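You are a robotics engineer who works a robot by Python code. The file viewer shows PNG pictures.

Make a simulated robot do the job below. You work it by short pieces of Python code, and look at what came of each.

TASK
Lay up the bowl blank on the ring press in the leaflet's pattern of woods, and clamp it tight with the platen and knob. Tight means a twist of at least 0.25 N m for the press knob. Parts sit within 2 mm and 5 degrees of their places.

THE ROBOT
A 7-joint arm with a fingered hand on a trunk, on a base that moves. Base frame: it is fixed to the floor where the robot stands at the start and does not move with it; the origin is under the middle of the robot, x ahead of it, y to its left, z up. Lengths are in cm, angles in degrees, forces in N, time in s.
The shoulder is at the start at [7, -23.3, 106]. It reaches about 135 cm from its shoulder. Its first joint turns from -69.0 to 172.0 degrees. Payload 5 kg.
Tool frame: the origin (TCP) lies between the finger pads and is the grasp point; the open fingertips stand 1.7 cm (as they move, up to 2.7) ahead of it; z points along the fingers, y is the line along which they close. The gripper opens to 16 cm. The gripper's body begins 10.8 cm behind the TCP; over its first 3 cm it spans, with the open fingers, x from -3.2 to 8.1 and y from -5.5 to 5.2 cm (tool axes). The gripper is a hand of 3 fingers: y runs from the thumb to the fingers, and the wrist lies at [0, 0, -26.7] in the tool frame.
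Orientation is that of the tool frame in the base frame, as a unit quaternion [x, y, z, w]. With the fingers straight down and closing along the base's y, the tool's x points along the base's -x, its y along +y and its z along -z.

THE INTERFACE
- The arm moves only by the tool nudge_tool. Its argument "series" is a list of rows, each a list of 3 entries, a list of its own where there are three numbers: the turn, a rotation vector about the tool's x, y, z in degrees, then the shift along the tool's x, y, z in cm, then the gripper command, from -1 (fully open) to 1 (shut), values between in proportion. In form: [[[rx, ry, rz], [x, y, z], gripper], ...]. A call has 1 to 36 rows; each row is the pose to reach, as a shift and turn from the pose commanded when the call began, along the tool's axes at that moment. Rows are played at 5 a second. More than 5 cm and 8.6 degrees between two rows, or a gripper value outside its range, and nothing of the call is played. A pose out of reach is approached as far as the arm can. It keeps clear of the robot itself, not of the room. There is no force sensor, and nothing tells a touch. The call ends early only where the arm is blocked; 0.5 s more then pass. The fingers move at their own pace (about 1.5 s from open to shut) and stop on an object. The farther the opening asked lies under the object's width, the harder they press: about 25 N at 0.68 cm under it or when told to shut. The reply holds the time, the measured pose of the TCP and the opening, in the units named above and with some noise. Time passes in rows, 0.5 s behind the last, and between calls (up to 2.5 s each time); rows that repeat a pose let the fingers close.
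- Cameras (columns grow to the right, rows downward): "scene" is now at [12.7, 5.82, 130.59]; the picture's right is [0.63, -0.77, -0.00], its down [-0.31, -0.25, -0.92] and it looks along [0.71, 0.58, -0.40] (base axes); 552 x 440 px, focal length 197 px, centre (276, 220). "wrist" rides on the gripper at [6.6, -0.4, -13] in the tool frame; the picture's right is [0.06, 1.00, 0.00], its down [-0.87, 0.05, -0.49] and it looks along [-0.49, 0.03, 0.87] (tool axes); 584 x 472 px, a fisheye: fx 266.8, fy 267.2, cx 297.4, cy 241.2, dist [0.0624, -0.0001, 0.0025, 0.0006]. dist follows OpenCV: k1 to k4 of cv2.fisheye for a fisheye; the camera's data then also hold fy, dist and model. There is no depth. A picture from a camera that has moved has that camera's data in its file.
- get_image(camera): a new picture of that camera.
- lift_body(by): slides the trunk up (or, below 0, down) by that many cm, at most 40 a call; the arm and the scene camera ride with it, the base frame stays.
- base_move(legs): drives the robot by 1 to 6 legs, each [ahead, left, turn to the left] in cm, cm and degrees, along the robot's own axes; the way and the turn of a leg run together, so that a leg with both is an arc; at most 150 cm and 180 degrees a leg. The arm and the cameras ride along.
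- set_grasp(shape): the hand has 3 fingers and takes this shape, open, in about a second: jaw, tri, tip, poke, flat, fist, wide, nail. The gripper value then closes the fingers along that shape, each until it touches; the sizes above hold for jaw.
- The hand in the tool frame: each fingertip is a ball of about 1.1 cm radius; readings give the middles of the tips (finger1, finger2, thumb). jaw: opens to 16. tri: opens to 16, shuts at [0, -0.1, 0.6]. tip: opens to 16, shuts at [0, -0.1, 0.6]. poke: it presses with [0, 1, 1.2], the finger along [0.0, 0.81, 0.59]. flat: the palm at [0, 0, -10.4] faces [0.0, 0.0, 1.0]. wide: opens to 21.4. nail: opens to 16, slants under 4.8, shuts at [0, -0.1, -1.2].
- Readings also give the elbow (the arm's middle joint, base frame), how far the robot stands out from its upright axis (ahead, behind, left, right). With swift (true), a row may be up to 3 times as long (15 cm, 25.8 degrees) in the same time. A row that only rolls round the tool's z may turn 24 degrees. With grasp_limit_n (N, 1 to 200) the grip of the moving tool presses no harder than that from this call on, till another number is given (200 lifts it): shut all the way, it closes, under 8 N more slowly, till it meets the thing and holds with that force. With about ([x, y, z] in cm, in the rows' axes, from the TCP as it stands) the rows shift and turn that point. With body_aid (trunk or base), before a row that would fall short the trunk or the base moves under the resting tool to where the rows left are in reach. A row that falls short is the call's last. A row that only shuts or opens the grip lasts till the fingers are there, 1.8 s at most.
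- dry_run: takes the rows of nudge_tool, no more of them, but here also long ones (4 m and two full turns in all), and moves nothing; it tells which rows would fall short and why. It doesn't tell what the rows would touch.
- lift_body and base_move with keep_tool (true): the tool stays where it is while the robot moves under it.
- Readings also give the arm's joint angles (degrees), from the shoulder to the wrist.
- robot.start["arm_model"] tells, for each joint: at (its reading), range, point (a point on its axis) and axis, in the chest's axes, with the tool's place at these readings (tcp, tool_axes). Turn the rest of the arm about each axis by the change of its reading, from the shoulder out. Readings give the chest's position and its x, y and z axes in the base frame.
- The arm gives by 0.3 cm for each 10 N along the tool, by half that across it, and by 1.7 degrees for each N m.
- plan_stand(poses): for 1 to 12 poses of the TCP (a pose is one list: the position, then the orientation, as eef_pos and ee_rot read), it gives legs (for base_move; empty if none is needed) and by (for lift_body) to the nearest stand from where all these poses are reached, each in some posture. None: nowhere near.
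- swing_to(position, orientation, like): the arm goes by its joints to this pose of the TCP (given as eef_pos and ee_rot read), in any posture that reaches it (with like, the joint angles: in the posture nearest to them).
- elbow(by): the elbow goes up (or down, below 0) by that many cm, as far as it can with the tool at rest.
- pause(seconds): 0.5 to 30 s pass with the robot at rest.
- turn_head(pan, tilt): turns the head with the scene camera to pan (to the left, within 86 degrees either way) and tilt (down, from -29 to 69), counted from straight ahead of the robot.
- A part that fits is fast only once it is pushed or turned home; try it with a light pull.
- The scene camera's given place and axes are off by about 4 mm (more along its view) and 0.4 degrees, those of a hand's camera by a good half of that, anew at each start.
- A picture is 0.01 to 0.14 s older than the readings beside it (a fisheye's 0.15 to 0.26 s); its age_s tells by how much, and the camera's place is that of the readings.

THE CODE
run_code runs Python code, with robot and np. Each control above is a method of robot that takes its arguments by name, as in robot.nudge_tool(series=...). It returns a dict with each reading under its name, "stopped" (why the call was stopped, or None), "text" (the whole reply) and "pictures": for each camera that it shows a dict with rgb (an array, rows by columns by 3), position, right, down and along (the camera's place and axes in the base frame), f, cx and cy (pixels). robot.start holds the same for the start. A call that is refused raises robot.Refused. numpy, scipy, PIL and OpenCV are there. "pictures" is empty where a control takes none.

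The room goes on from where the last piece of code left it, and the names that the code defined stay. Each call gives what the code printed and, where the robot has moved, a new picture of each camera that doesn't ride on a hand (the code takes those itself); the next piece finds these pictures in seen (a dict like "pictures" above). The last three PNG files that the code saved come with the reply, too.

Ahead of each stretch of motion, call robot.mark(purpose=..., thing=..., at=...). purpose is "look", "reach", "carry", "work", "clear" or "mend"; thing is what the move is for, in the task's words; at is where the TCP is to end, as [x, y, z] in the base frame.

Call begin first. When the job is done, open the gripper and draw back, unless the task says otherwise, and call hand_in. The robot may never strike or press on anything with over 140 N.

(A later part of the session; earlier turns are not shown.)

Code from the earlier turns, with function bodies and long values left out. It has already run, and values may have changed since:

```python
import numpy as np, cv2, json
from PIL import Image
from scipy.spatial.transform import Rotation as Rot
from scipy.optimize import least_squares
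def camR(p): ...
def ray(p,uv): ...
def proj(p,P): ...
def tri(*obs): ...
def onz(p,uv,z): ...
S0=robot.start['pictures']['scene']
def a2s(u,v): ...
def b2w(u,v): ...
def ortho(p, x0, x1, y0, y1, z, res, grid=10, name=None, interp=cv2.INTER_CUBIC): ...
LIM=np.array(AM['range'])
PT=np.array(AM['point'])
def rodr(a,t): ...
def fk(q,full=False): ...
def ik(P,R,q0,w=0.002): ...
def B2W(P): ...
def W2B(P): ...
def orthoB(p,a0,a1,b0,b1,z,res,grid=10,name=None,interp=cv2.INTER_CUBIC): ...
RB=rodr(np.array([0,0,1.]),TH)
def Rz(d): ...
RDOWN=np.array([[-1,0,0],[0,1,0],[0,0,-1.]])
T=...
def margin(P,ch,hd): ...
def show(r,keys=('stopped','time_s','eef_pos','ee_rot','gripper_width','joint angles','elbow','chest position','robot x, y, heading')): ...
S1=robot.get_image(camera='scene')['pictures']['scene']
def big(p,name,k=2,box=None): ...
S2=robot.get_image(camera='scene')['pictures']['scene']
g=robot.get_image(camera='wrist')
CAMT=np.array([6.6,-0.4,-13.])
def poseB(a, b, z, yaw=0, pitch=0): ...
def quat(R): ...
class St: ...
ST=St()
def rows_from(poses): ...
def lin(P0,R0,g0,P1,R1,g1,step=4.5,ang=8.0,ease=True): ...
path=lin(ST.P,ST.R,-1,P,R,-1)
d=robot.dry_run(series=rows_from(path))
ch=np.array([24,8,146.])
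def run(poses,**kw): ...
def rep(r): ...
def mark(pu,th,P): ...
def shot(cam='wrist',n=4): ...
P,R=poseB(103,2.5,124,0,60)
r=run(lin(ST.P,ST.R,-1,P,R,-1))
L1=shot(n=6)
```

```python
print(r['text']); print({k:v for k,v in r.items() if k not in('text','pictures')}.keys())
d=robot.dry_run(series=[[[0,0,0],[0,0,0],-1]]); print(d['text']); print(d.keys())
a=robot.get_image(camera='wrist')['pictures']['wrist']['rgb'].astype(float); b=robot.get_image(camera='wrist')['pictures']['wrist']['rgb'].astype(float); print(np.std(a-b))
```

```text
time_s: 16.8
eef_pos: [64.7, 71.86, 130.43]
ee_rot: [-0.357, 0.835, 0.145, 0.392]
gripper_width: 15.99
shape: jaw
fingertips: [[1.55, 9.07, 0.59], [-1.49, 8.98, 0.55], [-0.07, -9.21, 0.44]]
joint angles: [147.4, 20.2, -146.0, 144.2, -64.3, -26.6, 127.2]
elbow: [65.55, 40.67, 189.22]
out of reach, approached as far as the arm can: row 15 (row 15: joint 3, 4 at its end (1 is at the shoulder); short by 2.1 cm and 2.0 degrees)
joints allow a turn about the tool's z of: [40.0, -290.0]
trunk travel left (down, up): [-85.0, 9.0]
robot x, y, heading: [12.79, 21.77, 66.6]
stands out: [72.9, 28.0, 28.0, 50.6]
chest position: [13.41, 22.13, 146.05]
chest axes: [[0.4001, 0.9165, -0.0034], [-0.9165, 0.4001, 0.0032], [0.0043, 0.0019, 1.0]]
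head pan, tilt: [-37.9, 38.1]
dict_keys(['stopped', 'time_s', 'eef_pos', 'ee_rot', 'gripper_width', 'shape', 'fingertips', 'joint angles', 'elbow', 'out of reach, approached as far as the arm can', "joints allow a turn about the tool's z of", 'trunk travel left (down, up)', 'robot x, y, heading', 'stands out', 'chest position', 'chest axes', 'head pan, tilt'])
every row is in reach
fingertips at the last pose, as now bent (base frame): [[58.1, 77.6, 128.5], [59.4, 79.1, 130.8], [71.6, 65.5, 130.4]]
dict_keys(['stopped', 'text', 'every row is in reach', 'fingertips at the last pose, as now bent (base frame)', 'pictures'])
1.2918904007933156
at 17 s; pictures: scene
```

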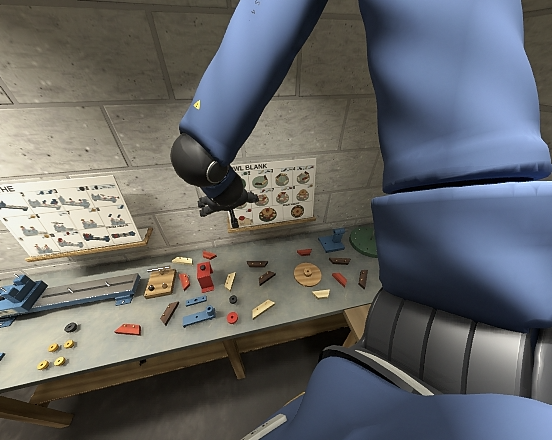

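```python
def chest():
    r=ST.last; return np.array(r['chest position']),np.array(r['chest axes']).T
def ikw(P,R,q0,w=0.002,dz=0):
    c,A=chest(); return ik(A.T@(P-c-np.array([0,0,dz])),A.T@R,np.array(q0,float),w)
def fkw(q,dz=0):
    c,A=chest(); p,r,pts,ax=fk(q,True); c=c+np.array([0,0,dz]); return A@p+c,A@r,pts@A.T+c
def swivel_scan(P,R,dz=0,sw=range(0,181,15),free_yaw=True):
    c,A=chest(); c=c+np.array([0,0,dz]); Pc=A.T@(P-c); Rc=A.T@R
    Wc=Pc-26.7*Rc[:,2]; S=PT[1]; n=(Wc-S)/np.linalg.norm(Wc-S)
    dn=np.array([0,0,-1.]); dn-=n*(dn@n); dn/=np.linalg.norm(dn); out=np.cross(dn,n); out*=-1 if (out@np.cross(n,[0,0,1]))<0 else 1
    res={}; q=np.array([20,20,0,90,0,-60,0.])
    for s_ in sw:
        e=dn*np.cos(np.radians(s_))+out*np.sin(np.radians(s_)); t=np.cross(n,e)
        def f(x):
            p,r,pts,_=fk(x,True); v=pts[3]-S; v=v-n*(v@n); v/=np.linalg.norm(v)
            return np.r_[p-Pc,np.degrees(Rot.from_matrix(r@Rc.T).as_rotvec())*.5,(v-e)*10]
        best=None
        for q0 in (q,np.array([80,40,-100,90,-50,0,0.]),np.array([0,100,-30,90,-50,0,0.])):
            rr=least_squares(f,q0,max_nfev=30); x=(rr.x+180)%360-180
            m=np.minimum(x-LIM[:,0],LIM[:,1]-x)[:6].min() if rr.cost<.01 else -999
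            if best is None or m>best[0]: best=(m,x)
            if m>0: break
        q=best[1]; res[s_]=(best[0],q.copy(),W2B(fkw(q,dz)[2][3]))
    return res
for k in ['press','c1','c2','near','n2','farL','L']:
    P,R=poseB(*T[k]); rs=swivel_scan(P,R)
    print(k,[(s_,int(v[0]),int(v[2][2])) for s_,v in rs.items()])
P,R=poseB(104,-12,124,0,60); rs=swivel_scan(P,R)
for s_,v in rs.items(): print(s_,v)
```

```text
press [(0, -95, 120), (15, -72, 118), (30, -47, 116), (45, -32, 117), (60, -22, 120), (75, -13, 124), (90, -4, 130), (105, 4, 137), (120, 15, 144), (135, 28, 150), (150, 38, 156), (165, 27, 160), (180, 17, 162)]
c1 [(0, 16, 110), (15, 21, 116), (30, 13, 120), (45, 9, 122), (60, 6, 124), (75, 5, 126), (90, 4, 128), (105, 4, 130), (120, 4, 131), (135, 9, 134), (150, 27, 140), (165, -4, 146), (180, -3, 148)]
c2 [(0, -95, 106), (15, -72, 106), (30, -52, 107), (45, -37, 109), (60, -24, 113), (75, -13, 120), (90, -2, 127), (105, 9, 135), (120, 21, 143), (135, 34, 151), (150, 36, 157), (165, 36, 161), (180, 34, 163)]
near [(0, -7, 89), (15, -8, 91), (30, -9, 94), (45, -11, 100), (60, -14, 106), (75, -17, 114), (90, -9, 122), (105, 5, 132), (120, 14, 142), (135, 13, 151), (150, 13, 159), (165, 12, 163), (180, 4, 165)]
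n2 [(0, -7, 89), (15, -8, 91), (30, -9, 94), (45, -11, 100), (60, -14, 106), (75, -17, 114), (90, -9, 122), (105, 5, 132), (120, 14, 142), (135, 3, 151), (150, -4, 159), (165, -14, 163), (180, -27, 165)]
farL [(0, 11, 106), (15, -6, 117), (30, -9, 118), (45, -8, 120), (60, -7, 122), (75, -4, 125), (90, 0, 128), (105, 4, 132), (120, 11, 136), (135, 22, 141), (150, 5, 146), (165, -12, 150), (180, -30, 152)]
L [(0, 2, 98), (15, -1, 100), (30, -10, 105), (45, -22, 110), (60, -20, 116), (75, -11, 121), (90, -1, 127), (105, 7, 134), (120, 18, 141), (135, 16, 148), (150, 5, 154), (165, -8, 158), (180, -21, 160)]
0 (np.float64(0.599766199468263), array([ 10.52,   5.75,  25.39, 143.4 ,   7.95, -95.35, -97.78]), array([ 55.86, -10.84,  91.87]))
15 (np.float64(0.5912687233745828), array([  5.45,  18.8 ,  15.97, 143.41,  24.86, -95.31, -97.23]), array([ 56.53, -23.65,  93.75]))
30 (np.float64(0.5732864620709961), array([  2.34,  32.38,   6.86, 143.43,  41.71, -95.22, -96.73]), array([ 58.75, -35.21,  98.98]))
45 (np.float64(0.546227427089093), array([  1.66,  46.07,  -3.08, 143.45,  58.45, -95.09, -96.29]), array([ 62.28, -44.45, 106.97]))
60 (np.float64(0.5111725950129085), array([  5.22,  59.3 , -16.12, 143.49,  74.94, -94.93, -95.96]), array([ 66.75, -50.61, 116.82]))
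75 (np.float64(-7.038703533490093), array([ 19.35,  70.91, -38.91, 143.53,  91.04, -94.74, -95.76]), array([ 71.69, -53.31, 127.46]))
90 (np.float64(-12.578392740153149), array([ 45.78,  77.84, -38.66, 143.54, -96.58, -58.76,  84.29]), array([ 74.94, -54.13, 138.18]))
105 (np.float64(0.5056432502828443), array([ 118.25,   80.81, -119.96,  143.49,  -80.38,  -58.96,   84.15]), array([ 74.67, -54.86, 150.04]))
120 (np.float64(0.5378246151252029), array([-28.19, 110.01,  17.19, 143.46, -63.38, -59.13,  83.86]), array([ 74.61, -52.12, 162.09]))
135 (np.float64(0.5701969823504669), array([-22.99, 123.49,   2.01, 143.43, -45.79, -59.27,  83.43]), array([ 74.8 , -45.83, 173.1 ]))
150 (np.float64(0.5929401509873173), array([-24.  , 137.35,  -7.92, 143.41, -27.84, -59.37,  82.91]), array([ 75.25, -36.41, 181.86]))
165 (np.float64(-4.0105182649145945), array([-27.6 , 151.01, -16.6 , 143.39,  -9.71, -59.42,  82.34]), array([ 75.95, -24.72, 187.39]))
180 (np.float64(-7.666502128144884), array([146.98,  15.91, 154.67, 143.39,   8.45, -59.43,  81.78]), array([ 76.85, -11.89, 189.08]))
at 17 s; pictures: none, as the robot has not moved
```

```python
L1=shot(n=16)
def f2(u,v): return (583-(u/2.5-0.3),471-(v/2.5-0.3))
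cs=[]
for uvL,uv2,uv0 in [((724,421),(222,163),(232,123)),((1371,515),(316,158),(318,123)),((672,947),(230,227),(235,187)),((1295,951),(313,218),(317,187))]:
    X,e=tri((L1,f2(*uvL)),(S2,uv2),(S0,uv0)); print(W2B(X),e); cs.append(X)
for uvL,uv2 in [((644,955),(227,228.5)),((1310,963),(315,219))]:
    X,e=tri((L1,f2(*uvL)),(S2,uv2)); print('shelf',W2B(X),e)
LC=np.array(cs)
def leaf(p,name,u0=0,u1=1,v0=0,v1=1,res=34,sharp=1.0):
    w=int(41.5*(u1-u0)*res);h=int(31*(v1-v0)*res)
    U,V=np.meshgrid(np.linspace(u0,u1,w),np.linspace(v0,v1,h)); U=U[...,None];V=V[...,None]
    X=(LC[0]*(1-U)+LC[1]*U)*(1-V)+(LC[2]*(1-U)+LC[3]*U)*V
    uv=proj(p,X).astype(np.float32); src=p['rgb'].astype(np.float32)
    src=src+sharp*(src-cv2.GaussianBlur(src,(0,0),1.2))
    im=cv2.remap(src,uv[...,0],uv[...,1],cv2.INTER_CUBIC)
    wb=np.percentile(im.reshape(-1,3),85,axis=0)
    Image.fromarray(np.clip(im/wb*240,0,255).astype(np.uint8)).save(name)
leaf(L1,'a.png',sharp=1.5)
```

```text
[120.54  14.01 135.58] [3.9, 1.7, 0.8]
[117.61 -27.37 135.48] [2.1, 0.6, 0.6]
[112.69  14.15 106.22] [4.5, 1.5, 0.2]
[112.59 -28.   105.9 ] [2.2, 0.4, 0.3]
shelf [104.29  14.63 112.9 ] [5.0, 1.3]
shelf [111.3  -28.52 106.07] [1.0, 0.3]
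at 17 s; pictures: a.png
```

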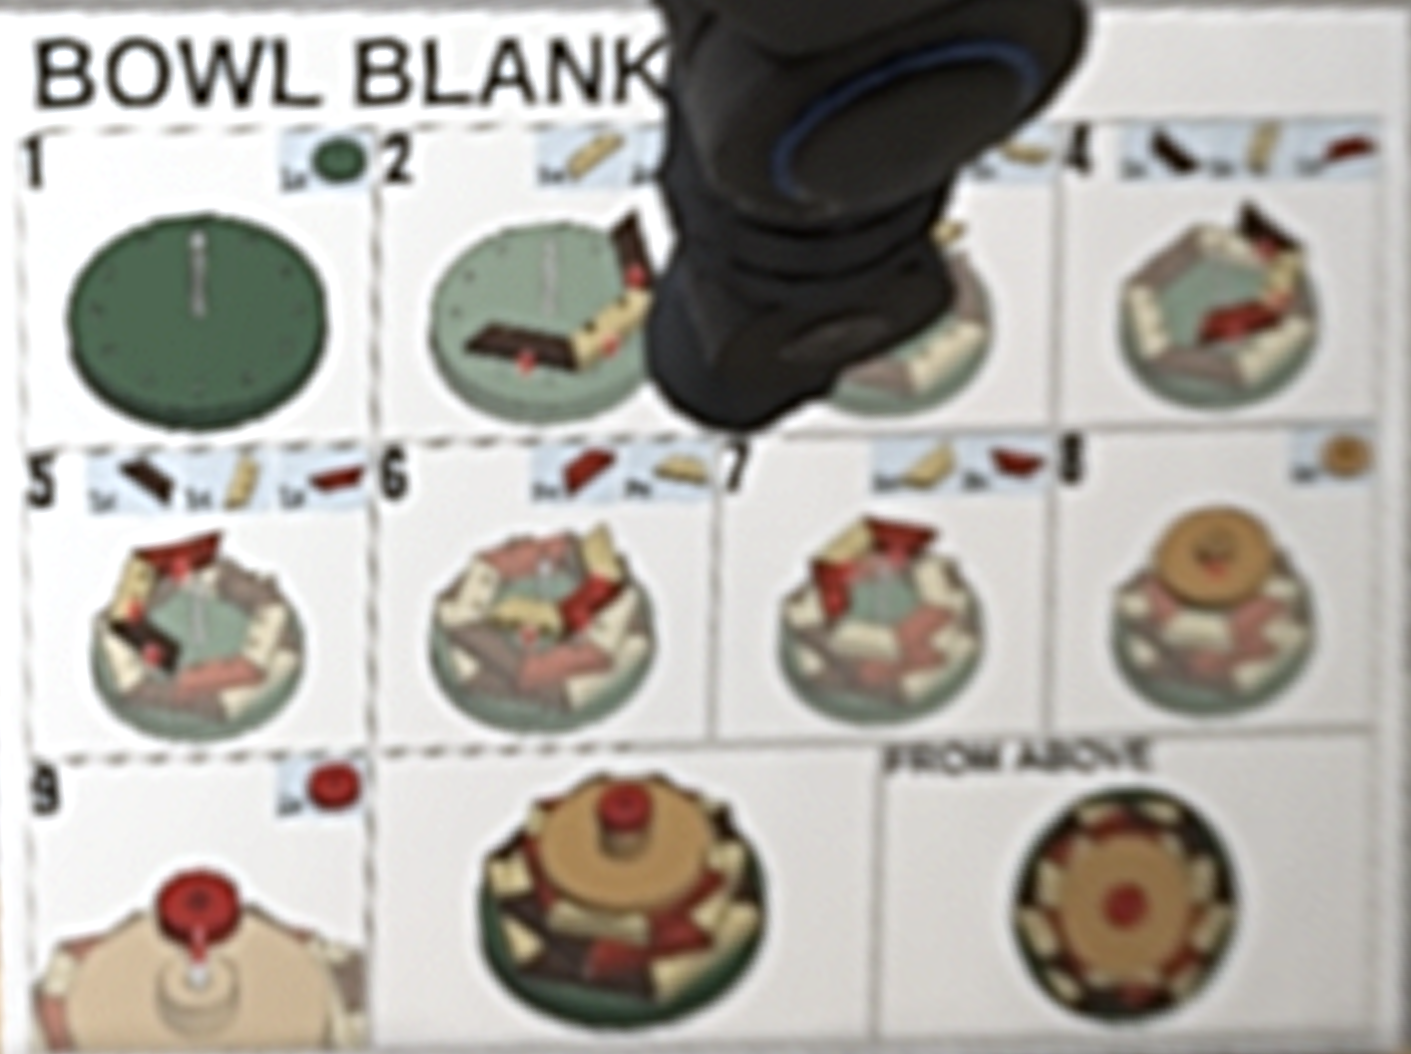

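```python
def jac(q):
    p,r,pts,ax=fk(q,True)
    return np.vstack([np.cross(ax,p-pts).T,ax.T]),p,r
def simpath(q,poses,sub=3,Wt=np.ones(7),dz=0):
    c,A=chest(); c=c+np.array([0,0,dz]); q=np.array(q,float); out=[]
    for P,R,g in poses:
        Pc=A.T@(P-c); Rc=A.T@R
        for i in range(12):
            J,p,r=jac(q); e=np.r_[Pc-p,Rot.from_matrix(Rc@r.T).as_rotvec()]
            J=J.copy(); J[3:]*=30; e[3:]*=30
            if np.linalg.norm(e)<0.01: break
            Wi=np.diag(1/Wt); dq=np.degrees(Wi@J.T@np.linalg.solve(J@Wi@J.T+0.5*np.eye(6),e))
            dq*=min(1,3/np.abs(dq).max()); q=q+dq
        out.append(q.copy())
    return np.array(out)
P0=np.array([12.5,80.6,158.42]); R0=Rot.from_quat([-0.547,0.837,0,-0.002]).as_matrix()
P,R=poseB(103,2.5,124,0,60); path=lin(P0,R0,-1,P,R,-1)
print(simpath([143.2,-1,-95,90.2,-83.5,53.1,91.9],path)[[3,6,9,12,13,14,17]])
def mainb(q):
    q=np.array(q,float)
    if q[1]>90: q[0]+=180; q[1]=180-q[1]; q[2]+=180
    q=(q+180)%360-180
    return q
for k in ['press','pressHi','c1','c2','near','farL','L']:
    P,R=poseB(*T[k]); rs=swivel_scan(P,R,sw=range(105,181,15))
    print(k)
    for s_,v in rs.items(): print('  ',s_,mainb(v[1]).round(0))
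```

```text
[[ 140.71   10.55  -96.46  109.93  -80.72   36.64  103.6 ]
 [ 139.71   18.69 -100.83  124.11  -80.62   22.35  111.01]
 [ 137.88   25.53 -107.89  135.45  -82.47    5.59  117.53]
 [ 133.86   31.67 -117.88  142.83  -86.52  -15.16  124.04]
 [ 131.91   33.73 -121.84  144.06  -88.32  -23.04  126.33]
 [ 129.71   35.84 -126.02  144.55  -90.24  -31.3   128.71]
 [ 123.65   41.18 -136.83  142.2   -94.86  -52.56  135.29]]
press
   105 [-29.  81.  21.  70. -79.  -5.   1.]
   120 [-84.  87.  62.  73. -68.   6.   7.]
   135 [169.  82. 153.  75. -55.  16.  15.]
   150 [153.  74. 155.  78. -39.  24.  25.]
   165 [142.  65. 150.  80. -21.  29.  37.]
   180 [131.  57. 143.  80.   0.  30.  51.]
pressHi
   105 [-117.   83.  115.   76.  -89.    3.    5.]
   120 [-158.   77.  141.   78.  -77.   14.    9.]
   135 [-176.   70.  145.   81.  -63.   24.   16.]
   150 [172.  62. 142.  84. -45.  32.  25.]
   165 [161.  53. 136.  86. -24.  38.  37.]
   180 [149.  46. 129.  87.   0.  39.  51.]
c1
   105 [ 22.  70.  12.  18. -80. -38. -49.]
   120 [ 26.  72.  -8.  18. -80. -23. -43.]
   135 [ 34.  77. -49.  26. -74.   8. -29.]
   150 [  72.   82. -116.   39.  -57.   31.   -7.]
   165 [ 109.   78. -176.   48.  -31.   42.   17.]
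   180 [111.  71. 160.  51.   0.  45.  43.]
c2
   105 [-71.  58.  59.  88. -75.  -9.  -7.]
   120 [-89.  63.  62.  90. -63.  -1.  -2.]
   135 [-111.   67.   69.   92.  -49.    7.    5.]
   150 [-139.   70.   81.   93.  -34.   12.   14.]
   165 [-170.   70.   97.   94.  -17.   16.   23.]
   180 [161.  67. 110.  94.   0.  17.  33.]
near
   105 [-22.  77.  -3. 129. -78. -25.  60.]
   120 [ 57.  88. -91. 130. -63. -22.  62.]
   135 [ 132.   77. -177.  130.  -47.  -20.   64.]
   150 [130.  64. 174. 131. -32. -19.  67.]
   165 [126.  50. 167. 131. -16. -18.  70.]
   180 [121.  38. 160. 131.  -0. -17.  73.]
farL
   105 [ 76.   9. -88.  43. -80. -10.  58.]
   120 [  81.    9. -105.   46.  -72.    5.   65.]
   135 [  88.    7. -123.   51.  -62.   18.   75.]
   150 [  94.    3. -141.   56.  -46.   29.   88.]
   165 [  99.   -3. -159.   60.  -25.   36.  105.]
   180 [ 101.  -10. -178.   61.   -0.   39.  125.]
L
   105 [  79.    1. -101.   75.  -76.   -8.  100.]
   120 [  87.   -2. -115.   77.  -65.    3.  106.]
   135 [  95.   -7. -129.   80.  -52.   12.  114.]
   150 [ 102.  -13. -142.   82.  -37.   19.  124.]
   165 [ 108.  -21. -155.   83.  -19.   23.  135.]
   180 [ 111.  -30. -169.   84.   -0.   25.  148.]
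at 17 s; pictures: none, as the robot has not moved
```

```python
def resync():
    r=ST.last; ST.P=np.array(r['eef_pos'],float); ST.R=Rot.from_quat(r['ee_rot']).as_matrix()
resync()
def feas(poses,q=None,verbose=True):
    q=np.array(ST.last['joint angles'] if q is None else q,float); c,A=chest(); out=[];errs=[]
    for P,R,g in poses:
        Pc=A.T@(P-c); Rc=A.T@R; qp=q.copy()
        def f(x):
            p,r=fk(x); m=np.minimum(x-LIM[:,0],LIM[:,1]-x)
            return np.r_[(p-Pc)*3,np.degrees(Rot.from_matrix(r@Rc.T).as_rotvec())*1.5,0.02*(x-qp),0.02*np.maximum(0,20-m)]
        rr=least_squares(f,np.clip(q,LIM[:,0]+.01,LIM[:,1]-.01),bounds=(LIM[:,0],LIM[:,1]),max_nfev=25)
        q=rr.x; out.append(q.copy()); errs.append(np.linalg.norm(rr.fun[:6])/3)
    out=np.array(out); m=np.minimum(out-LIM[:,0],LIM[:,1]-out)
    if verbose: print('n',len(poses),'maxerr %.2f'%max(errs),'min margins',m.min(0).round(0),'end',out[-1].round(0))
    return out
def camPose(cam,yaw,pitch):
    P,R=poseB(*cam,yaw,pitch); return P-R@CAMT,R
P,R=camPose((95,-1,135),-12,49); print(W2B(P))
path=lin(ST.P,ST.R,-1,P,R,-1); print(feas(path).round(0)); print(robot.dry_run(series=rows_from(path))['text'])
```

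```text
[108.92  -3.55 131.45]
n 6 maxerr 0.00 min margins [25. 48.  3.  1.  5. 87. 47.] end [ 143.   48. -143.  132.  -79.  -28.  111.]
[[ 145.   25. -144.  143.  -68.  -27.  125.]
 [ 144.   31. -144.  141.  -71.  -27.  122.]
 [ 144.   37. -144.  139.  -74.  -27.  119.]
 [ 143.   41. -144.  136.  -76.  -28.  116.]
 [ 143.   46. -144.  133.  -78.  -28.  113.]
 [ 143.   48. -143.  132.  -79.  -28.  111.]]
every row is in reach
fingertips at the last pose, as now bent (base frame): [[79.8, 76.2, 129.9], [81.5, 77.2, 132.2], [89.4, 60.8, 131.1]]
at 17 s; pictures: scene
```

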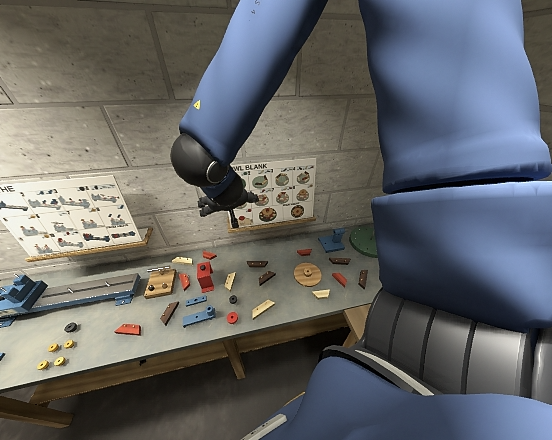

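```python
def run(poses,**kw):
    r=None
    for i in range(0,len(poses),36):
        ch=poses[i:i+36]
        r=robot.nudge_tool(series=rows_from(ch),**kw)
        ST.P,ST.R,ST.g=ch[-1][0].copy(),ch[-1][1].copy(),ch[-1][2]; ST.last=r
        bad=r['stopped'] or any('out of reach' in k for k in r)
        if bad:
            print('STOPPED/SHORT',r['stopped']); print(r['text']); ST.bad=True; resync(); break
        ST.bad=False
    return r
mark('look','leaflet',P)
r=run(path); rep(r)
L2=shot(n=16)
Image.fromarray(L2['rgb'][::-1,::-1]).resize((1460,1180),Image.LANCZOS).save('a.png'); leaf(L2,'b.png',sharp=1.5)
```

```text
t 19.1 B [108.81  -3.86 131.49] err [-0.11 -0.31  0.04] rot [-0.11 -0.01 -0.03] w 15.99 q [145.5, 46.1, -146.5, 132.7, -76.3, -27.4, 112.2] elb [ 79.81 -34.26 177.76] chz 145.99
at 19 s; pictures: scene, a.png, b.png
```

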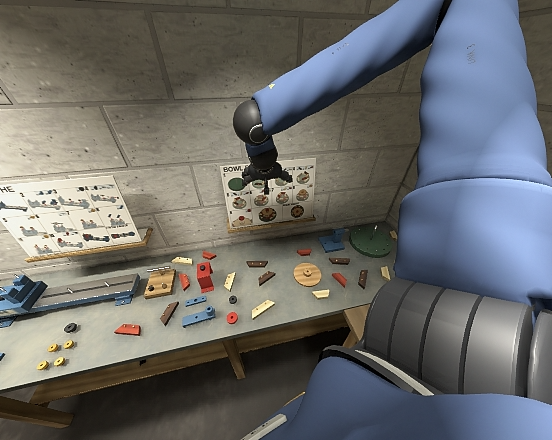

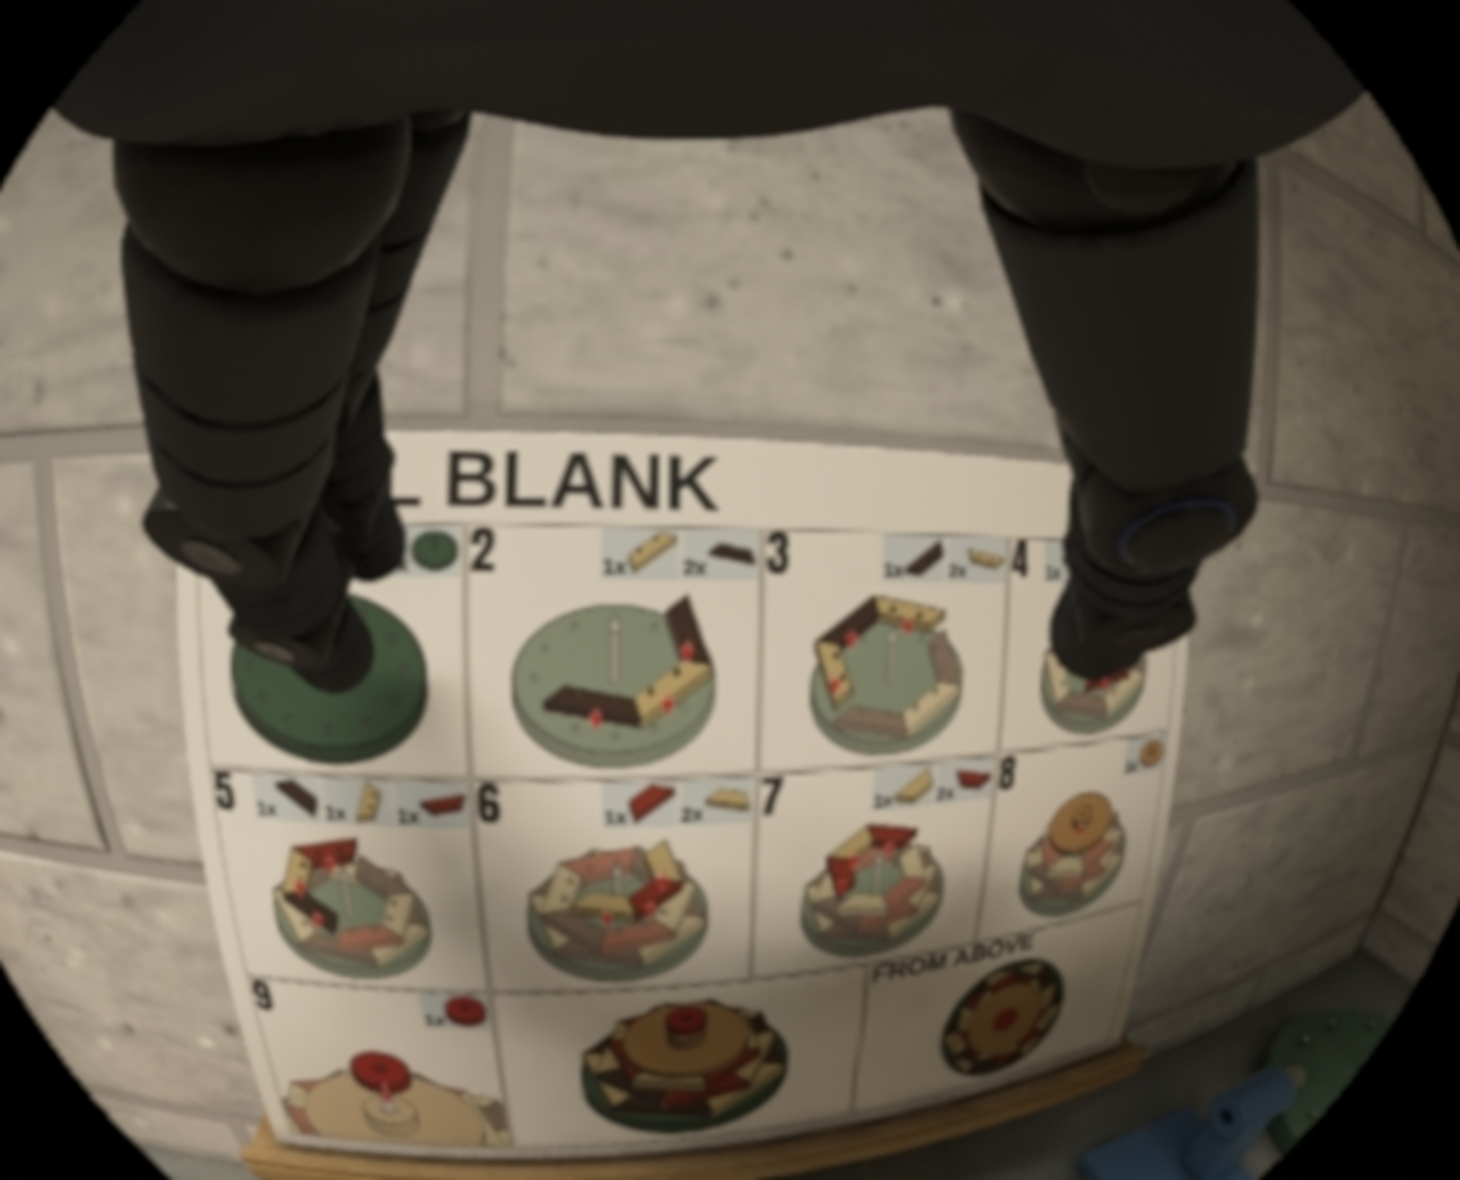

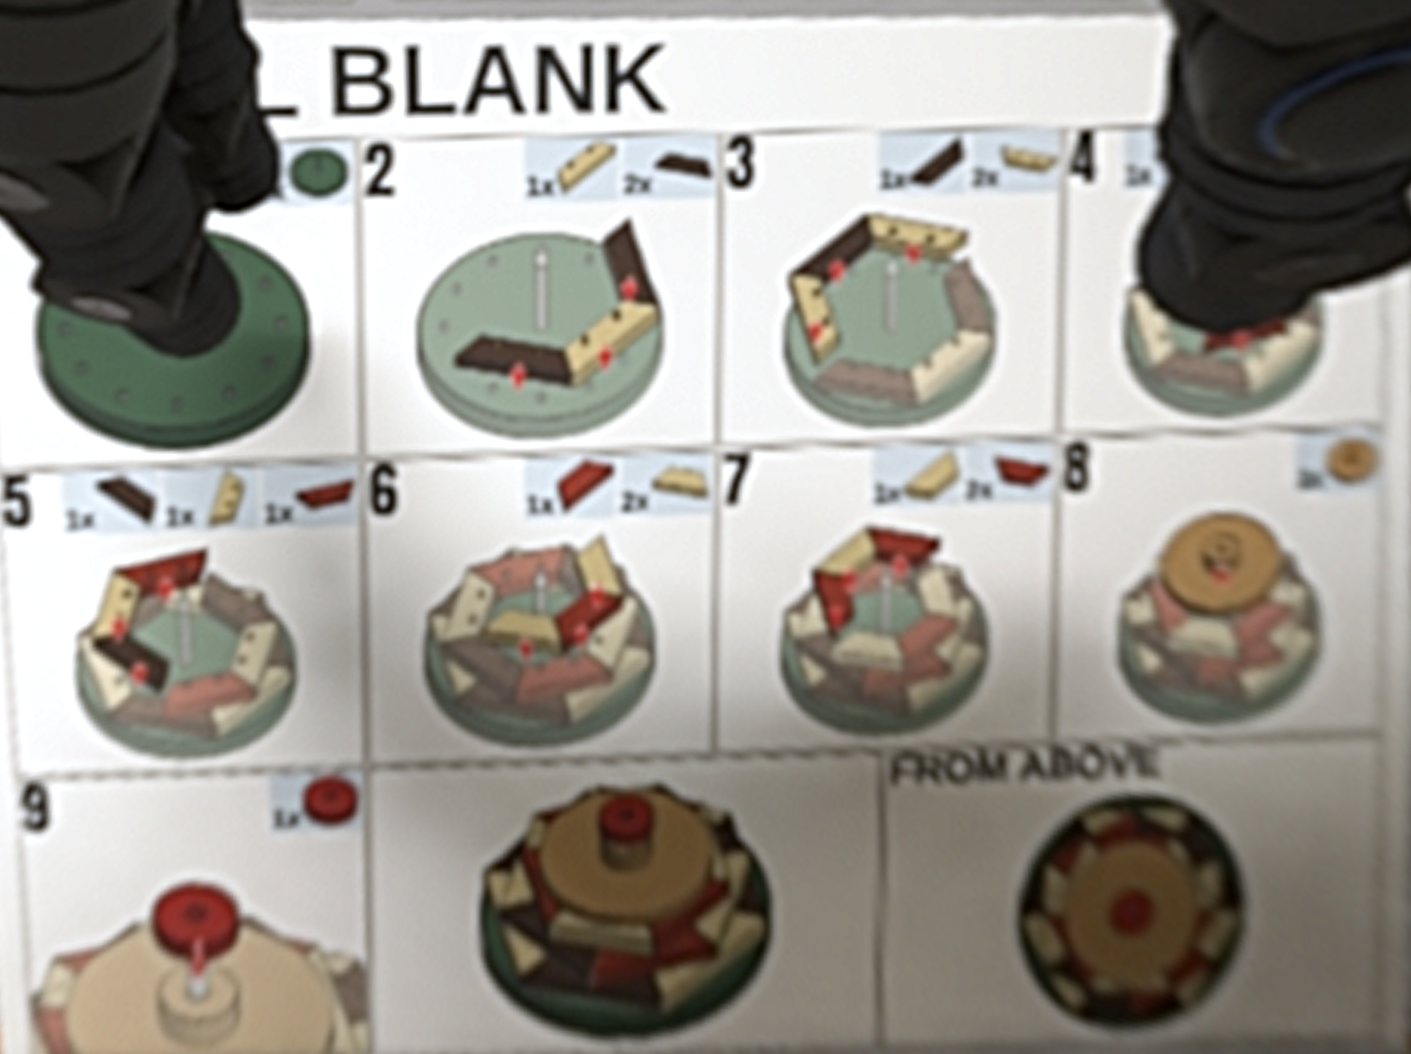

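```python
S3=shot('scene',8)
orthoB(S3,60,130,-90,70,87.5,8,name='a.png')
P,R=poseB(84,-45,104,-38,0)
path=lin(ST.P,ST.R,-1,P,R,-1); print(feas(path).round(0)); print(robot.dry_run(series=rows_from(path))['text'])
leaf(L2,'b.png',0.25,0.75,0.1,0.72,res=65,sharp=2)
```

```text
n 14 maxerr 10.92 min margins [21. 35.  0.  7.  0. 88. 60.] end [ 71. 112. -87. 122. -74.  -2.  73.]
[[ 144.   49. -145.  133.  -78.  -27.  112.]
 [ 144.   55. -144.  135.  -80.  -26.  111.]
 [ 145.   61. -143.  136.  -82.  -24.  109.]
 [ 146.   67. -144.  137.  -84.  -23.  107.]
 [ 149.   73. -147.  136.  -84.  -21.  104.]
 [ 148.   77. -147.  135.  -84.  -20.  101.]
 [ 146.   81. -147.  133.  -84.  -19.   99.]
 [ 144.   84. -147.  131.  -84.  -19.   97.]
 [ 141.   87. -147.  128.  -84.  -19.   95.]
 [ 139.   90. -147.  126.  -84.  -18.   93.]
 [  84.  106.  -87.  129.  -84.  -10.   82.]
 [  79.  109.  -87.  127.  -80.   -7.   78.]
 [  75.  111.  -87.  123.  -77.   -4.   75.]
 [  71.  112.  -87.  122.  -74.   -2.   73.]]
would fall short: row 5, 6, 7, 8, 9, 10, 11, 12, 13, 14 (row 5: joint 3, 5 at its end (1 is at the shoulder); short by 3.4 cm and 3.0 degrees; another posture of the arm reaches the last pose; with body_aid the robot looks for a place from which the rows are in reach)
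fingertips at the last pose, as now bent (base frame): [[91.0, 29.9, 103.3], [94.0, 30.1, 103.3], [93.5, 11.8, 103.4]]
at 19 s; pictures: scene, a.png, b.png
```

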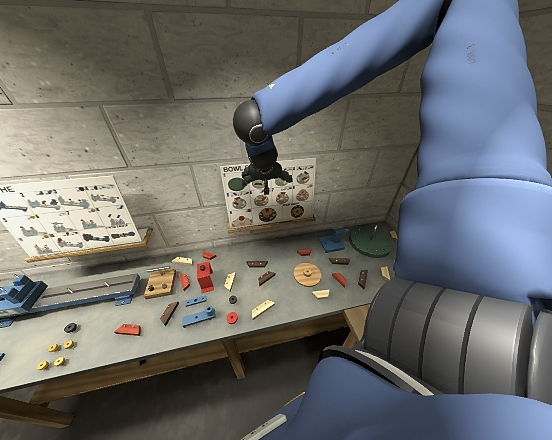

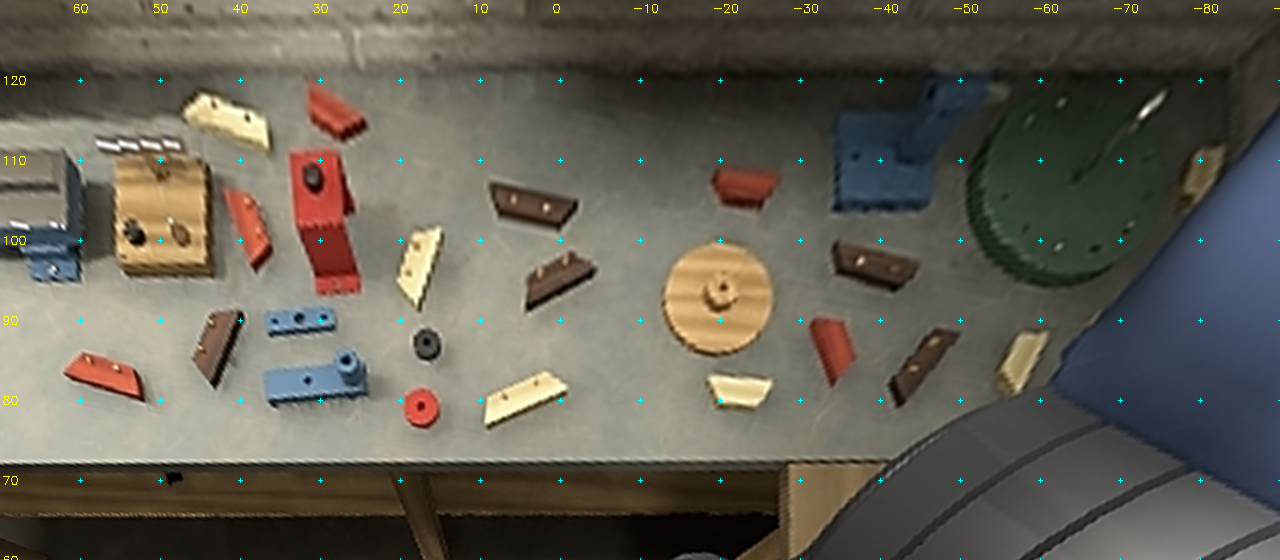

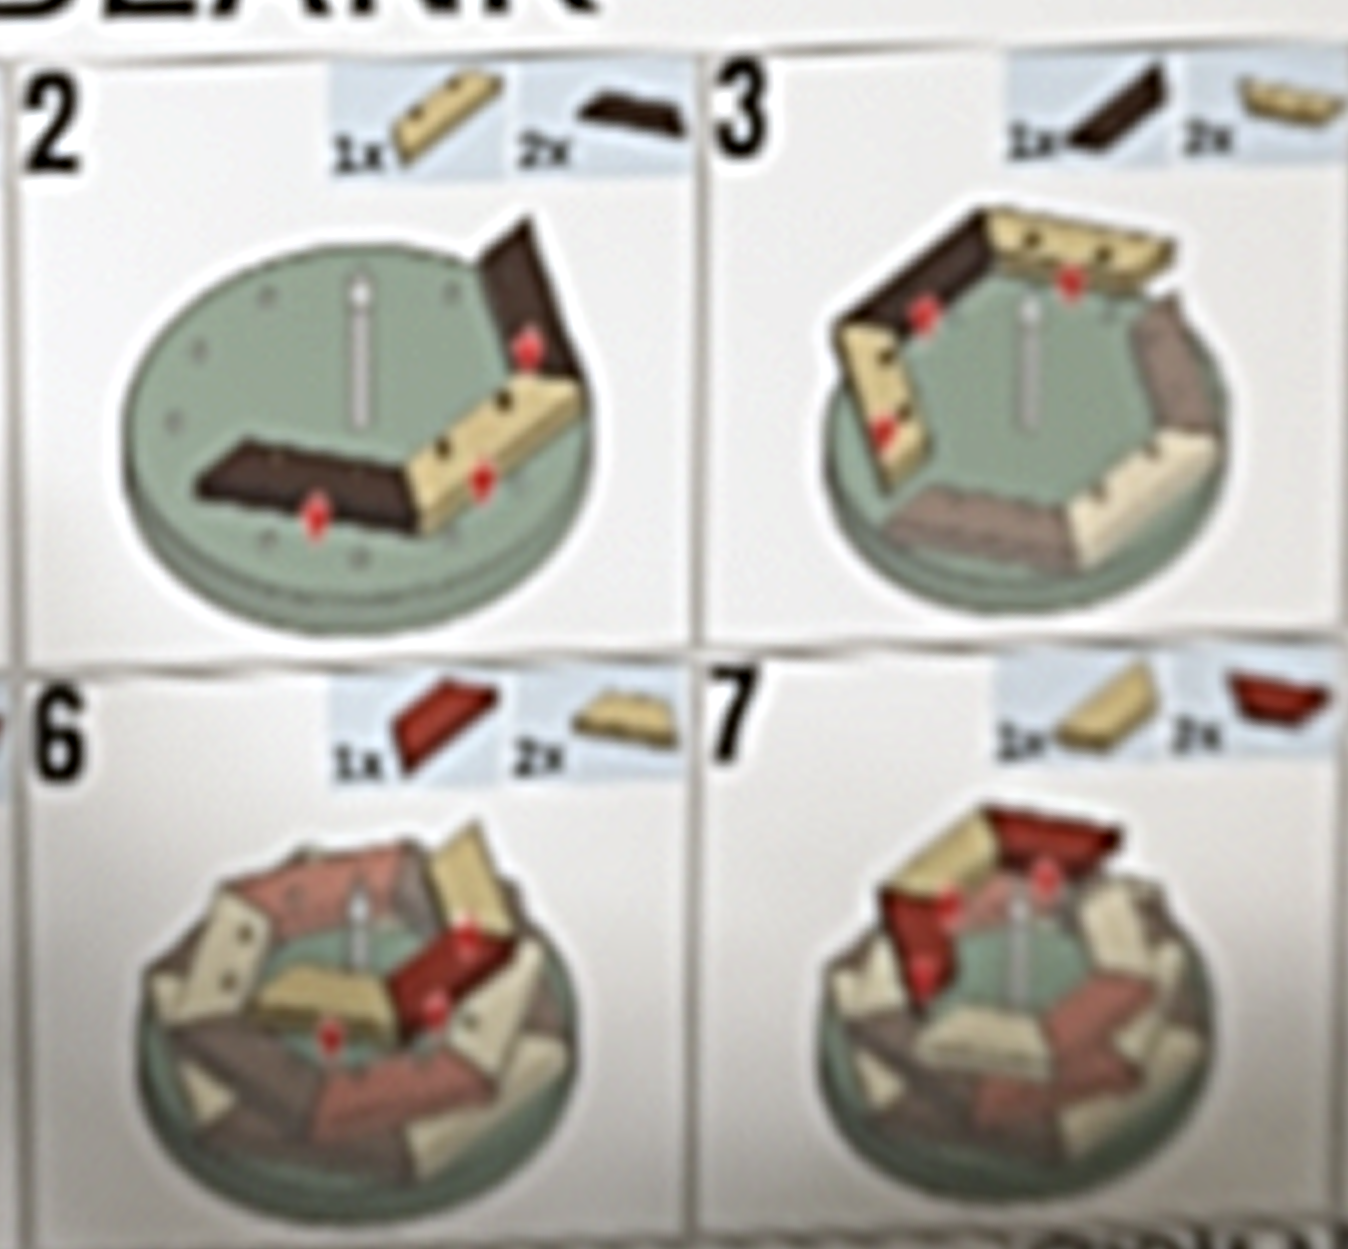

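```python
from scipy.ndimage import gaussian_filter1d
def spline(wps,step=4.5,ang=8.0,rnd=0.8,ease=(True,True),start=None):
    # wps: list of (a,b,z,yaw,pitch,g) in the bench frame; corners rounded over about rnd rows
    W=np.array(wps,float); D=np.diff(W,axis=0)
    T_=np.maximum(np.maximum(np.linalg.norm(D[:,:3],axis=1)/step,np.linalg.norm(D[:,3:5],axis=1)/ang),1e-3)
    t=np.r_[0,np.cumsum(T_)]; dt=0.02; pad=3*rnd+.1
    tt=np.arange(-pad,t[-1]+pad+dt,dt)
    X=np.stack([np.interp(tt,t,W[:,i]) for i in range(6)],1)
    if rnd>0: X=gaussian_filter1d(X,rnd/dt,axis=0,mode='nearest',truncate=2.0)
    e=rnd*0.9
    n=max(1,int(np.ceil(t[-1]+2*e))); ts=np.linspace(-e,t[-1]+e,n+1)[1:]
    Y=np.stack([np.interp(ts,tt,X[:,i]) for i in range(6)],1); Y[-1]=W[-1]
    return [poseB(*y[:5])+(float(y[5]),) for y in Y]
def cur():
    Rb=RB.T@ST.R@RDOWN.T
    yaw=np.degrees(np.arctan2(-Rb[0,1],Rb[1,1])); pitch=np.degrees(np.arctan2(Rb[2,0],Rb[2,2]))
    yaw+=360*np.round((getattr(ST,'yaw',0)-yaw)/360)
    return [*W2B(ST.P),yaw,pitch,ST.g]
print(np.array(cur()))
path=spline([cur(),(96,-10,110,-20,5,-1),(84,-45,104,-38,0,-1)]); print(feas(path).round(0)); print(robot.dry_run(series=rows_from(path))['text'])
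```

```text
[108.92  -3.55 131.45 -12.    49.    -1.  ]
n 16 maxerr 4.44 min margins [27. 35.  0. 12.  0. 90. 61.] end [ 68. 112. -85. 122. -73.  -1.  73.]
[[ 143.   48. -144.  132.  -77.  -25.  111.]
 [ 141.   52. -142.  132.  -78.  -21.  110.]
 [ 139.   55. -141.  132.  -77.  -17.  108.]
 [ 136.   59. -139.  131.  -77.  -12.  106.]
 [ 133.   63. -138.  130.  -76.   -8.  103.]
 [ 130.   66. -137.  128.  -76.   -4.  101.]
 [ 128.   71. -136.  128.  -76.   -2.   99.]
 [ 128.   77. -135.  128.  -79.   -3.   96.]
 [ 128.   83. -134.  128.  -84.   -4.   94.]
 [ 141.   87. -147.  128.  -84.   -5.   92.]
 [ 138.   88. -147.  125.  -84.   -6.   91.]
 [  81.   99.  -88.  127.  -84.   -5.   84.]
 [  78.  104.  -86.  126.  -81.   -4.   81.]
 [  74.  108.  -86.  124.  -78.   -3.   77.]
 [  71.  111.  -85.  123.  -75.   -2.   75.]
 [  68.  112.  -85.  122.  -73.   -1.   73.]]
would fall short: row 10, 11, 12, 13, 14, 15, 16 (row 10: joint 3, 5 at its end (1 is at the shoulder); short by 2.6 cm and 1.0 degrees; another posture of the arm reaches the last pose; with body_aid the robot looks for a place from which the rows are in reach)
fingertips at the last pose, as now bent (base frame): [[91.0, 29.9, 103.3], [94.0, 30.1, 103.3], [93.5, 11.8, 103.4]]
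at 19 s; pictures: scene
```

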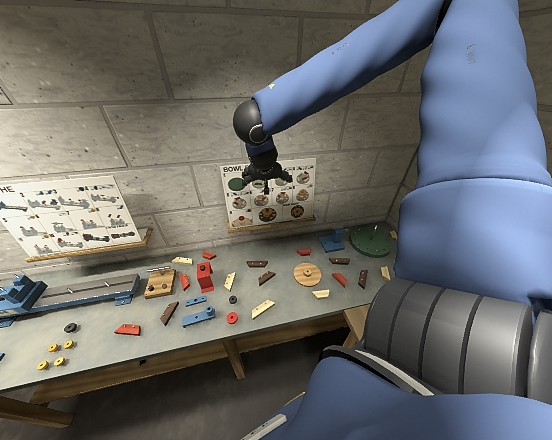

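```python
def ikJ1(P,R,j1,dz=0,q0=None):
    c,A=chest(); c=c+np.array([0,0,dz]); Pc=A.T@(P-c); Rc=A.T@R
    def f(x):
        p,r=fk(np.r_[j1,x]); return np.r_[p-Pc,np.degrees(Rot.from_matrix(r@Rc.T).as_rotvec())*.5]
    rr=least_squares(f,np.array([60,-110,90,-60,0,60.]) if q0 is None else q0[1:],max_nfev=50)
    return np.r_[j1,rr.x],np.linalg.norm(rr.fun)
pts={'press':(106,-63,91),'pressHi':(106,-63,108),'pressF':(115,-68,91),'pressN':(97,-58,100),'c1':(107,-80,87),'c2':(80,-71,88),'c2h':(80,-71,102),'near':(81,-22,87),'nearH':(81,-22,102),'mid':(95,-30,104),'n2':(80,4,87),'n2h':(80,4,102),'farL':(115,42,87),'farLh':(115,42,104),'L':(82,57,87),'Lh':(82,57,102)}
for j1,dz in [(75,0),(90,0),(105,0),(90,6)]:
    print('J1',j1,'dz',dz)
    for k,v in pts.items():
        q,e=ikJ1(*poseB(*v),j1,dz); m=np.minimum(q-LIM[:,0],LIM[:,1]-q)
        print('   %-8s'%k,q.round(0),'e %.1f'%e,'m',m.min().round(0))
```

```text
J1 75 dz 0
   press    [  75.   91. -102.   71.  -65.    8.    7.] e 0.0 m 19.0
   pressHi  [ 75.  96. -80.  74. -86.   2.   4.] e 0.0 m -2.0
   pressF   [  75.   78. -103.   44.  -68.   17.   -5.] e 0.0 m 16.0
   pressN   [ 75. 103. -92.  93. -73.   2.  15.] e 0.0 m 11.0
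   c1       [  75.   80. -124.   38.  -53.   34.   -4.] e 0.0 m 23.0
   c2       [  75.  114. -113.   92.  -53.    5.    3.] e 0.0 m 31.0
   c2h      [ 75. 121. -96.  97. -70.   5.   2.] e 0.0 m 14.0
   near     [  75.   87. -111.  129.  -61.  -22.   61.] e 0.0 m 15.0
   nearH    [ 75.  93. -89. 138. -80. -10.  70.] e 0.0 m 4.0
   mid      [ 75.  93. -83. 118. -82.  -3.  51.] e 0.0 m 2.0
   n2       [  75.   55. -106.  128.  -72.  -24.   96.] e 0.0 m 12.0
   n2h      [ 75.  57. -84. 138. -92. -11. 106.] e 0.0 m -8.0
   farL     [ 75.  10. -88.  44. -79. -10.  58.] e 0.0 m 5.0
   farLh    [  75.   10.  -59.   48. -102.  -30.   62.] e 0.0 m -18.0
   L        [ 75.   1. -96.  74. -80. -13.  99.] e 0.0 m 4.0
   Lh       [ 75.   1. -78.  79. -99. -17. 103.] e 0.0 m -15.0
J1 90 dz 0
   press    [  90.   91. -116.   71.  -65.    8.    7.] e 0.0 m 19.0
   pressHi  [ 90.  95. -92.  74. -88.   0.   4.] e 0.0 m -4.0
   pressF   [  90.   77. -127.   47.  -61.   24.    1.] e 0.0 m 20.0
   pressN   [  90.  104. -102.   92.  -78.   -1.   14.] e 0.0 m 6.0
   c1       [  90.   79. -147.   42.  -44.   39.    5.] e 0.0 m -0.0
   c2       [  90.  117. -118.   90.  -62.   -0.   -1.] e 0.0 m 22.0
   c2h      [ 90. 122. -99.  95. -81.  -1.  -1.] e 0.0 m 3.0
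   near     [  90.   87. -127.  129.  -60.  -22.   62.] e 0.0 m 15.0
   nearH    [  90.   93. -103.  138.  -81.  -10.   70.] e 0.0 m 3.0
   mid      [ 90.  93. -98. 118. -83.  -4.  50.] e 0.0 m 1.0
   n2       [  90.   50. -127.  129.  -60.  -22.   98.] e 0.0 m 15.0
   n2h      [  90.   57. -103.  138.  -81.  -10.  106.] e 0.0 m 3.0
   farL     [  90.    6. -131.   54.  -55.   23.   80.] e 0.0 m 16.0
   farLh    [ 90.  14. -99.  57. -82.   5.  69.] e 0.0 m 2.0
   L        [  90.   -4. -121.   79.  -60.    6.  110.] e 0.0 m 19.0
   Lh       [  90.    1. -100.   83.  -80.    1.  107.] e 0.0 m 4.0
J1 105 dz 0
   press    [ 105.   91. -130.   71.  -66.    7.    7.] e 0.0 m 17.0
   pressHi  [ 105.   96. -105.   73.  -90.   -2.    3.] e 0.0 m -6.0
   pressF   [ 105.   75. -154.   51.  -50.   32.   11.] e 0.0 m -7.0
   pressN   [ 105.  105. -112.   91.  -83.   -4.   13.] e 0.0 m 1.0
   c1       [ 105.   76. -177.   47.  -25.   44.   22.] e 0.0 m -30.0
   c2       [ 105.  121. -120.   89.  -72.   -7.   -6.] e 0.0 m 12.0
   c2h      [ 105.  123. -102.   93.  -91.   -8.   -3.] e 0.0 m -7.0
   near     [ 105.   85. -143.  129.  -58.  -22.   62.] e 0.0 m 4.0
   nearH    [ 105.   93. -117.  138.  -82.  -10.   70.] e 0.0 m 2.0
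   mid      [ 105.   93. -112.  118.  -84.   -4.   50.] e 0.0 m -0.0
   n2       [ 105.   38. -151.  129.  -40.  -19.  101.] e 0.0 m -4.0
   n2h      [ 105.   53. -123.  138.  -70.   -9.  106.] e 0.0 m 6.0
   farL     [ 105.  -11. -180.   71.    2.   31.  127.] e 3.4 m -33.0
   farLh    [ 105.    8. -136.   65.  -55.   31.   87.] e 0.0 m 11.0
   L        [ 105.  -18. -150.   83.  -27.   21.  131.] e 0.0 m -3.0
   Lh       [ 105.   -4. -122.   87.  -57.   17.  117.] e 0.0 m 19.0
J1 90 dz 6
   press    [  90.   88. -126.   69.  -56.   12.   10.] e 0.0 m 21.0
   pressHi  [  90.   95. -100.   74.  -80.    3.    4.] e 0.0 m 4.0
   pressF   [  90.   73. -145.   46.  -44.   34.   14.] e 0.0 m 2.0
   pressN   [  90.  102. -110.   90.  -70.   -0.   14.] e 0.0 m 14.0
   c1       [  90.   72. -180.   45.   -0.   44.   44.] e 0.6 m -33.0
   c2       [  90.  113. -127.   87.  -53.    2.    0.] e 0.0 m 20.0
   c2h      [  90.  120. -107.   94.  -73.   -1.   -1.] e 0.0 m 11.0
   near     [  90.   82. -136.  124.  -49.  -24.   59.] e 0.0 m 11.0
   nearH    [  90.   91. -113.  135.  -74.  -16.   67.] e 0.0 m 9.0
   mid      [  90.   91. -106.  116.  -76.   -7.   49.] e 0.0 m 8.0
   n2       [  90.   45. -136.  124.  -49.  -24.   95.] e 0.0 m 11.0
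   n2h      [  90.   55. -113.  135.  -74.  -16.  103.] e 0.0 m 9.0
   farL     [  90.    1. -149.   53.  -37.   31.   94.] e 0.0 m -2.0
   farLh    [  90.   12. -109.   56.  -74.   10.   71.] e 0.0 m 10.0
   L        [  90.   -9. -132.   76.  -49.   10.  113.] e 0.0 m 14.0
   Lh       [  90.   -0. -108.   82.  -72.    3.  108.] e 0.0 m 12.0
at 19 s; pictures: none, as the robot has not moved
```

```python
P,R=poseB(84,-45.5,101,-38,0)
qt,e=ikJ1(P,R,82); print(qt,e)
q0=np.array(ST.last['joint angles'])
for s_ in np.linspace(0,1,9):
    p,r_,pts_=fkw(q0+(qt-q0)*s_); print(W2B(p),W2B(r_[:,2]),W2B(pts_[3]))
```

```text
[ 82.   111.56 -97.12 119.86 -75.92  -4.85  70.97] 5.569272786087213e-14
[108.56  -3.87 131.79] [ 0.74 -0.16 -0.65] [ 80.57 -34.83 177.36]
[107.06  -4.56 124.38] [ 0.62 -0.11 -0.78] [ 82.85 -39.43 169.47]
[105.11  -6.53 117.89] [ 0.5  -0.08 -0.87] [ 82.85 -44.22 161.84]
[102.82  -9.86 112.26] [ 0.37 -0.04 -0.93] [ 80.63 -49.07 155.03]
[100.16 -14.59 107.51] [ 0.26 -0.01 -0.96] [ 76.44 -53.77 149.58]
[ 97.05 -20.71 103.74] [ 0.17  0.02 -0.99] [ 70.63 -58.1  145.89]
[ 93.35 -28.08 101.17] [ 0.1   0.03 -0.99] [ 63.65 -61.79 144.28]
[ 88.99 -36.47 100.13] [ 0.04  0.02 -1.  ] [ 56.04 -64.56 144.88]
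[ 84.01 -45.5  101.  ] [-0.  0. -1.] [ 48.35 -66.15 147.67]
at 19 s; pictures: none, as the robot has not moved
```

```python
def swing(P,R,like):
    r=robot.swing_to(position=[float(x) for x in P],orientation=quat(R),like=[float(x) for x in like])
    ST.P,ST.R,ST.last=P.copy(),R.copy(),r
    if r['stopped']: print(r['text']); resync()
    return r
mark('reach','first dark segment',P)
r=swing(P,R,qt); rep(r); print(r['text']); ST.yaw=-38
V1=shot(n=12)
def view(p,name='a.png',k=2.5,box=None,gam=0.8):
    im=p['rgb'] if isinstance(p,dict) else p
    im=(255*(im/255.)**gam).astype(np.uint8)
    im=Image.fromarray(im)
    if box: im=im.crop(box)
    im.resize((int(im.width*k),int(im.height*k)),Image.BICUBIC).save(name)
view(V1)
```

```text
t 25.2 B [ 83.97 -45.57 100.9 ] err [-0.03 -0.07 -0.1 ] rot [ 0.02 -0.16  0.09] w 15.99 q [81.2, 111.6, -96.0, 120.5, -75.9, -4.8, 71.5] elb [ 48.04 -65.59 148.12] chz 145.85
time_s: 25.2
eef_pos: [93.27, 20.7, 100.9]
ee_rot: [-0.027, 1.0, 0.001, 0.001]
gripper_width: 15.99
shape: jaw
fingertips: [[1.55, 9.07, 0.59], [-1.49, 8.98, 0.55], [-0.07, -9.21, 0.44]]
joint angles: [81.2, 111.6, -96.0, 120.5, -75.9, -4.8, 71.5]
elbow: [79.29, -17.98, 148.12]
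trunk travel left (down, up): [-85.0, 9.0]
robot x, y, heading: [12.78, 21.77, 66.6]
stands out: [41.5, 28.0, 28.0, 85.1]
chest position: [13.69, 21.52, 145.85]
chest axes: [[0.4001, 0.9165, -0.0006], [-0.9165, 0.4001, 0.0065], [0.0062, -0.0021, 1.0]]
head pan, tilt: [-37.9, 38.1]
at 25 s; pictures: scene, a.png
```

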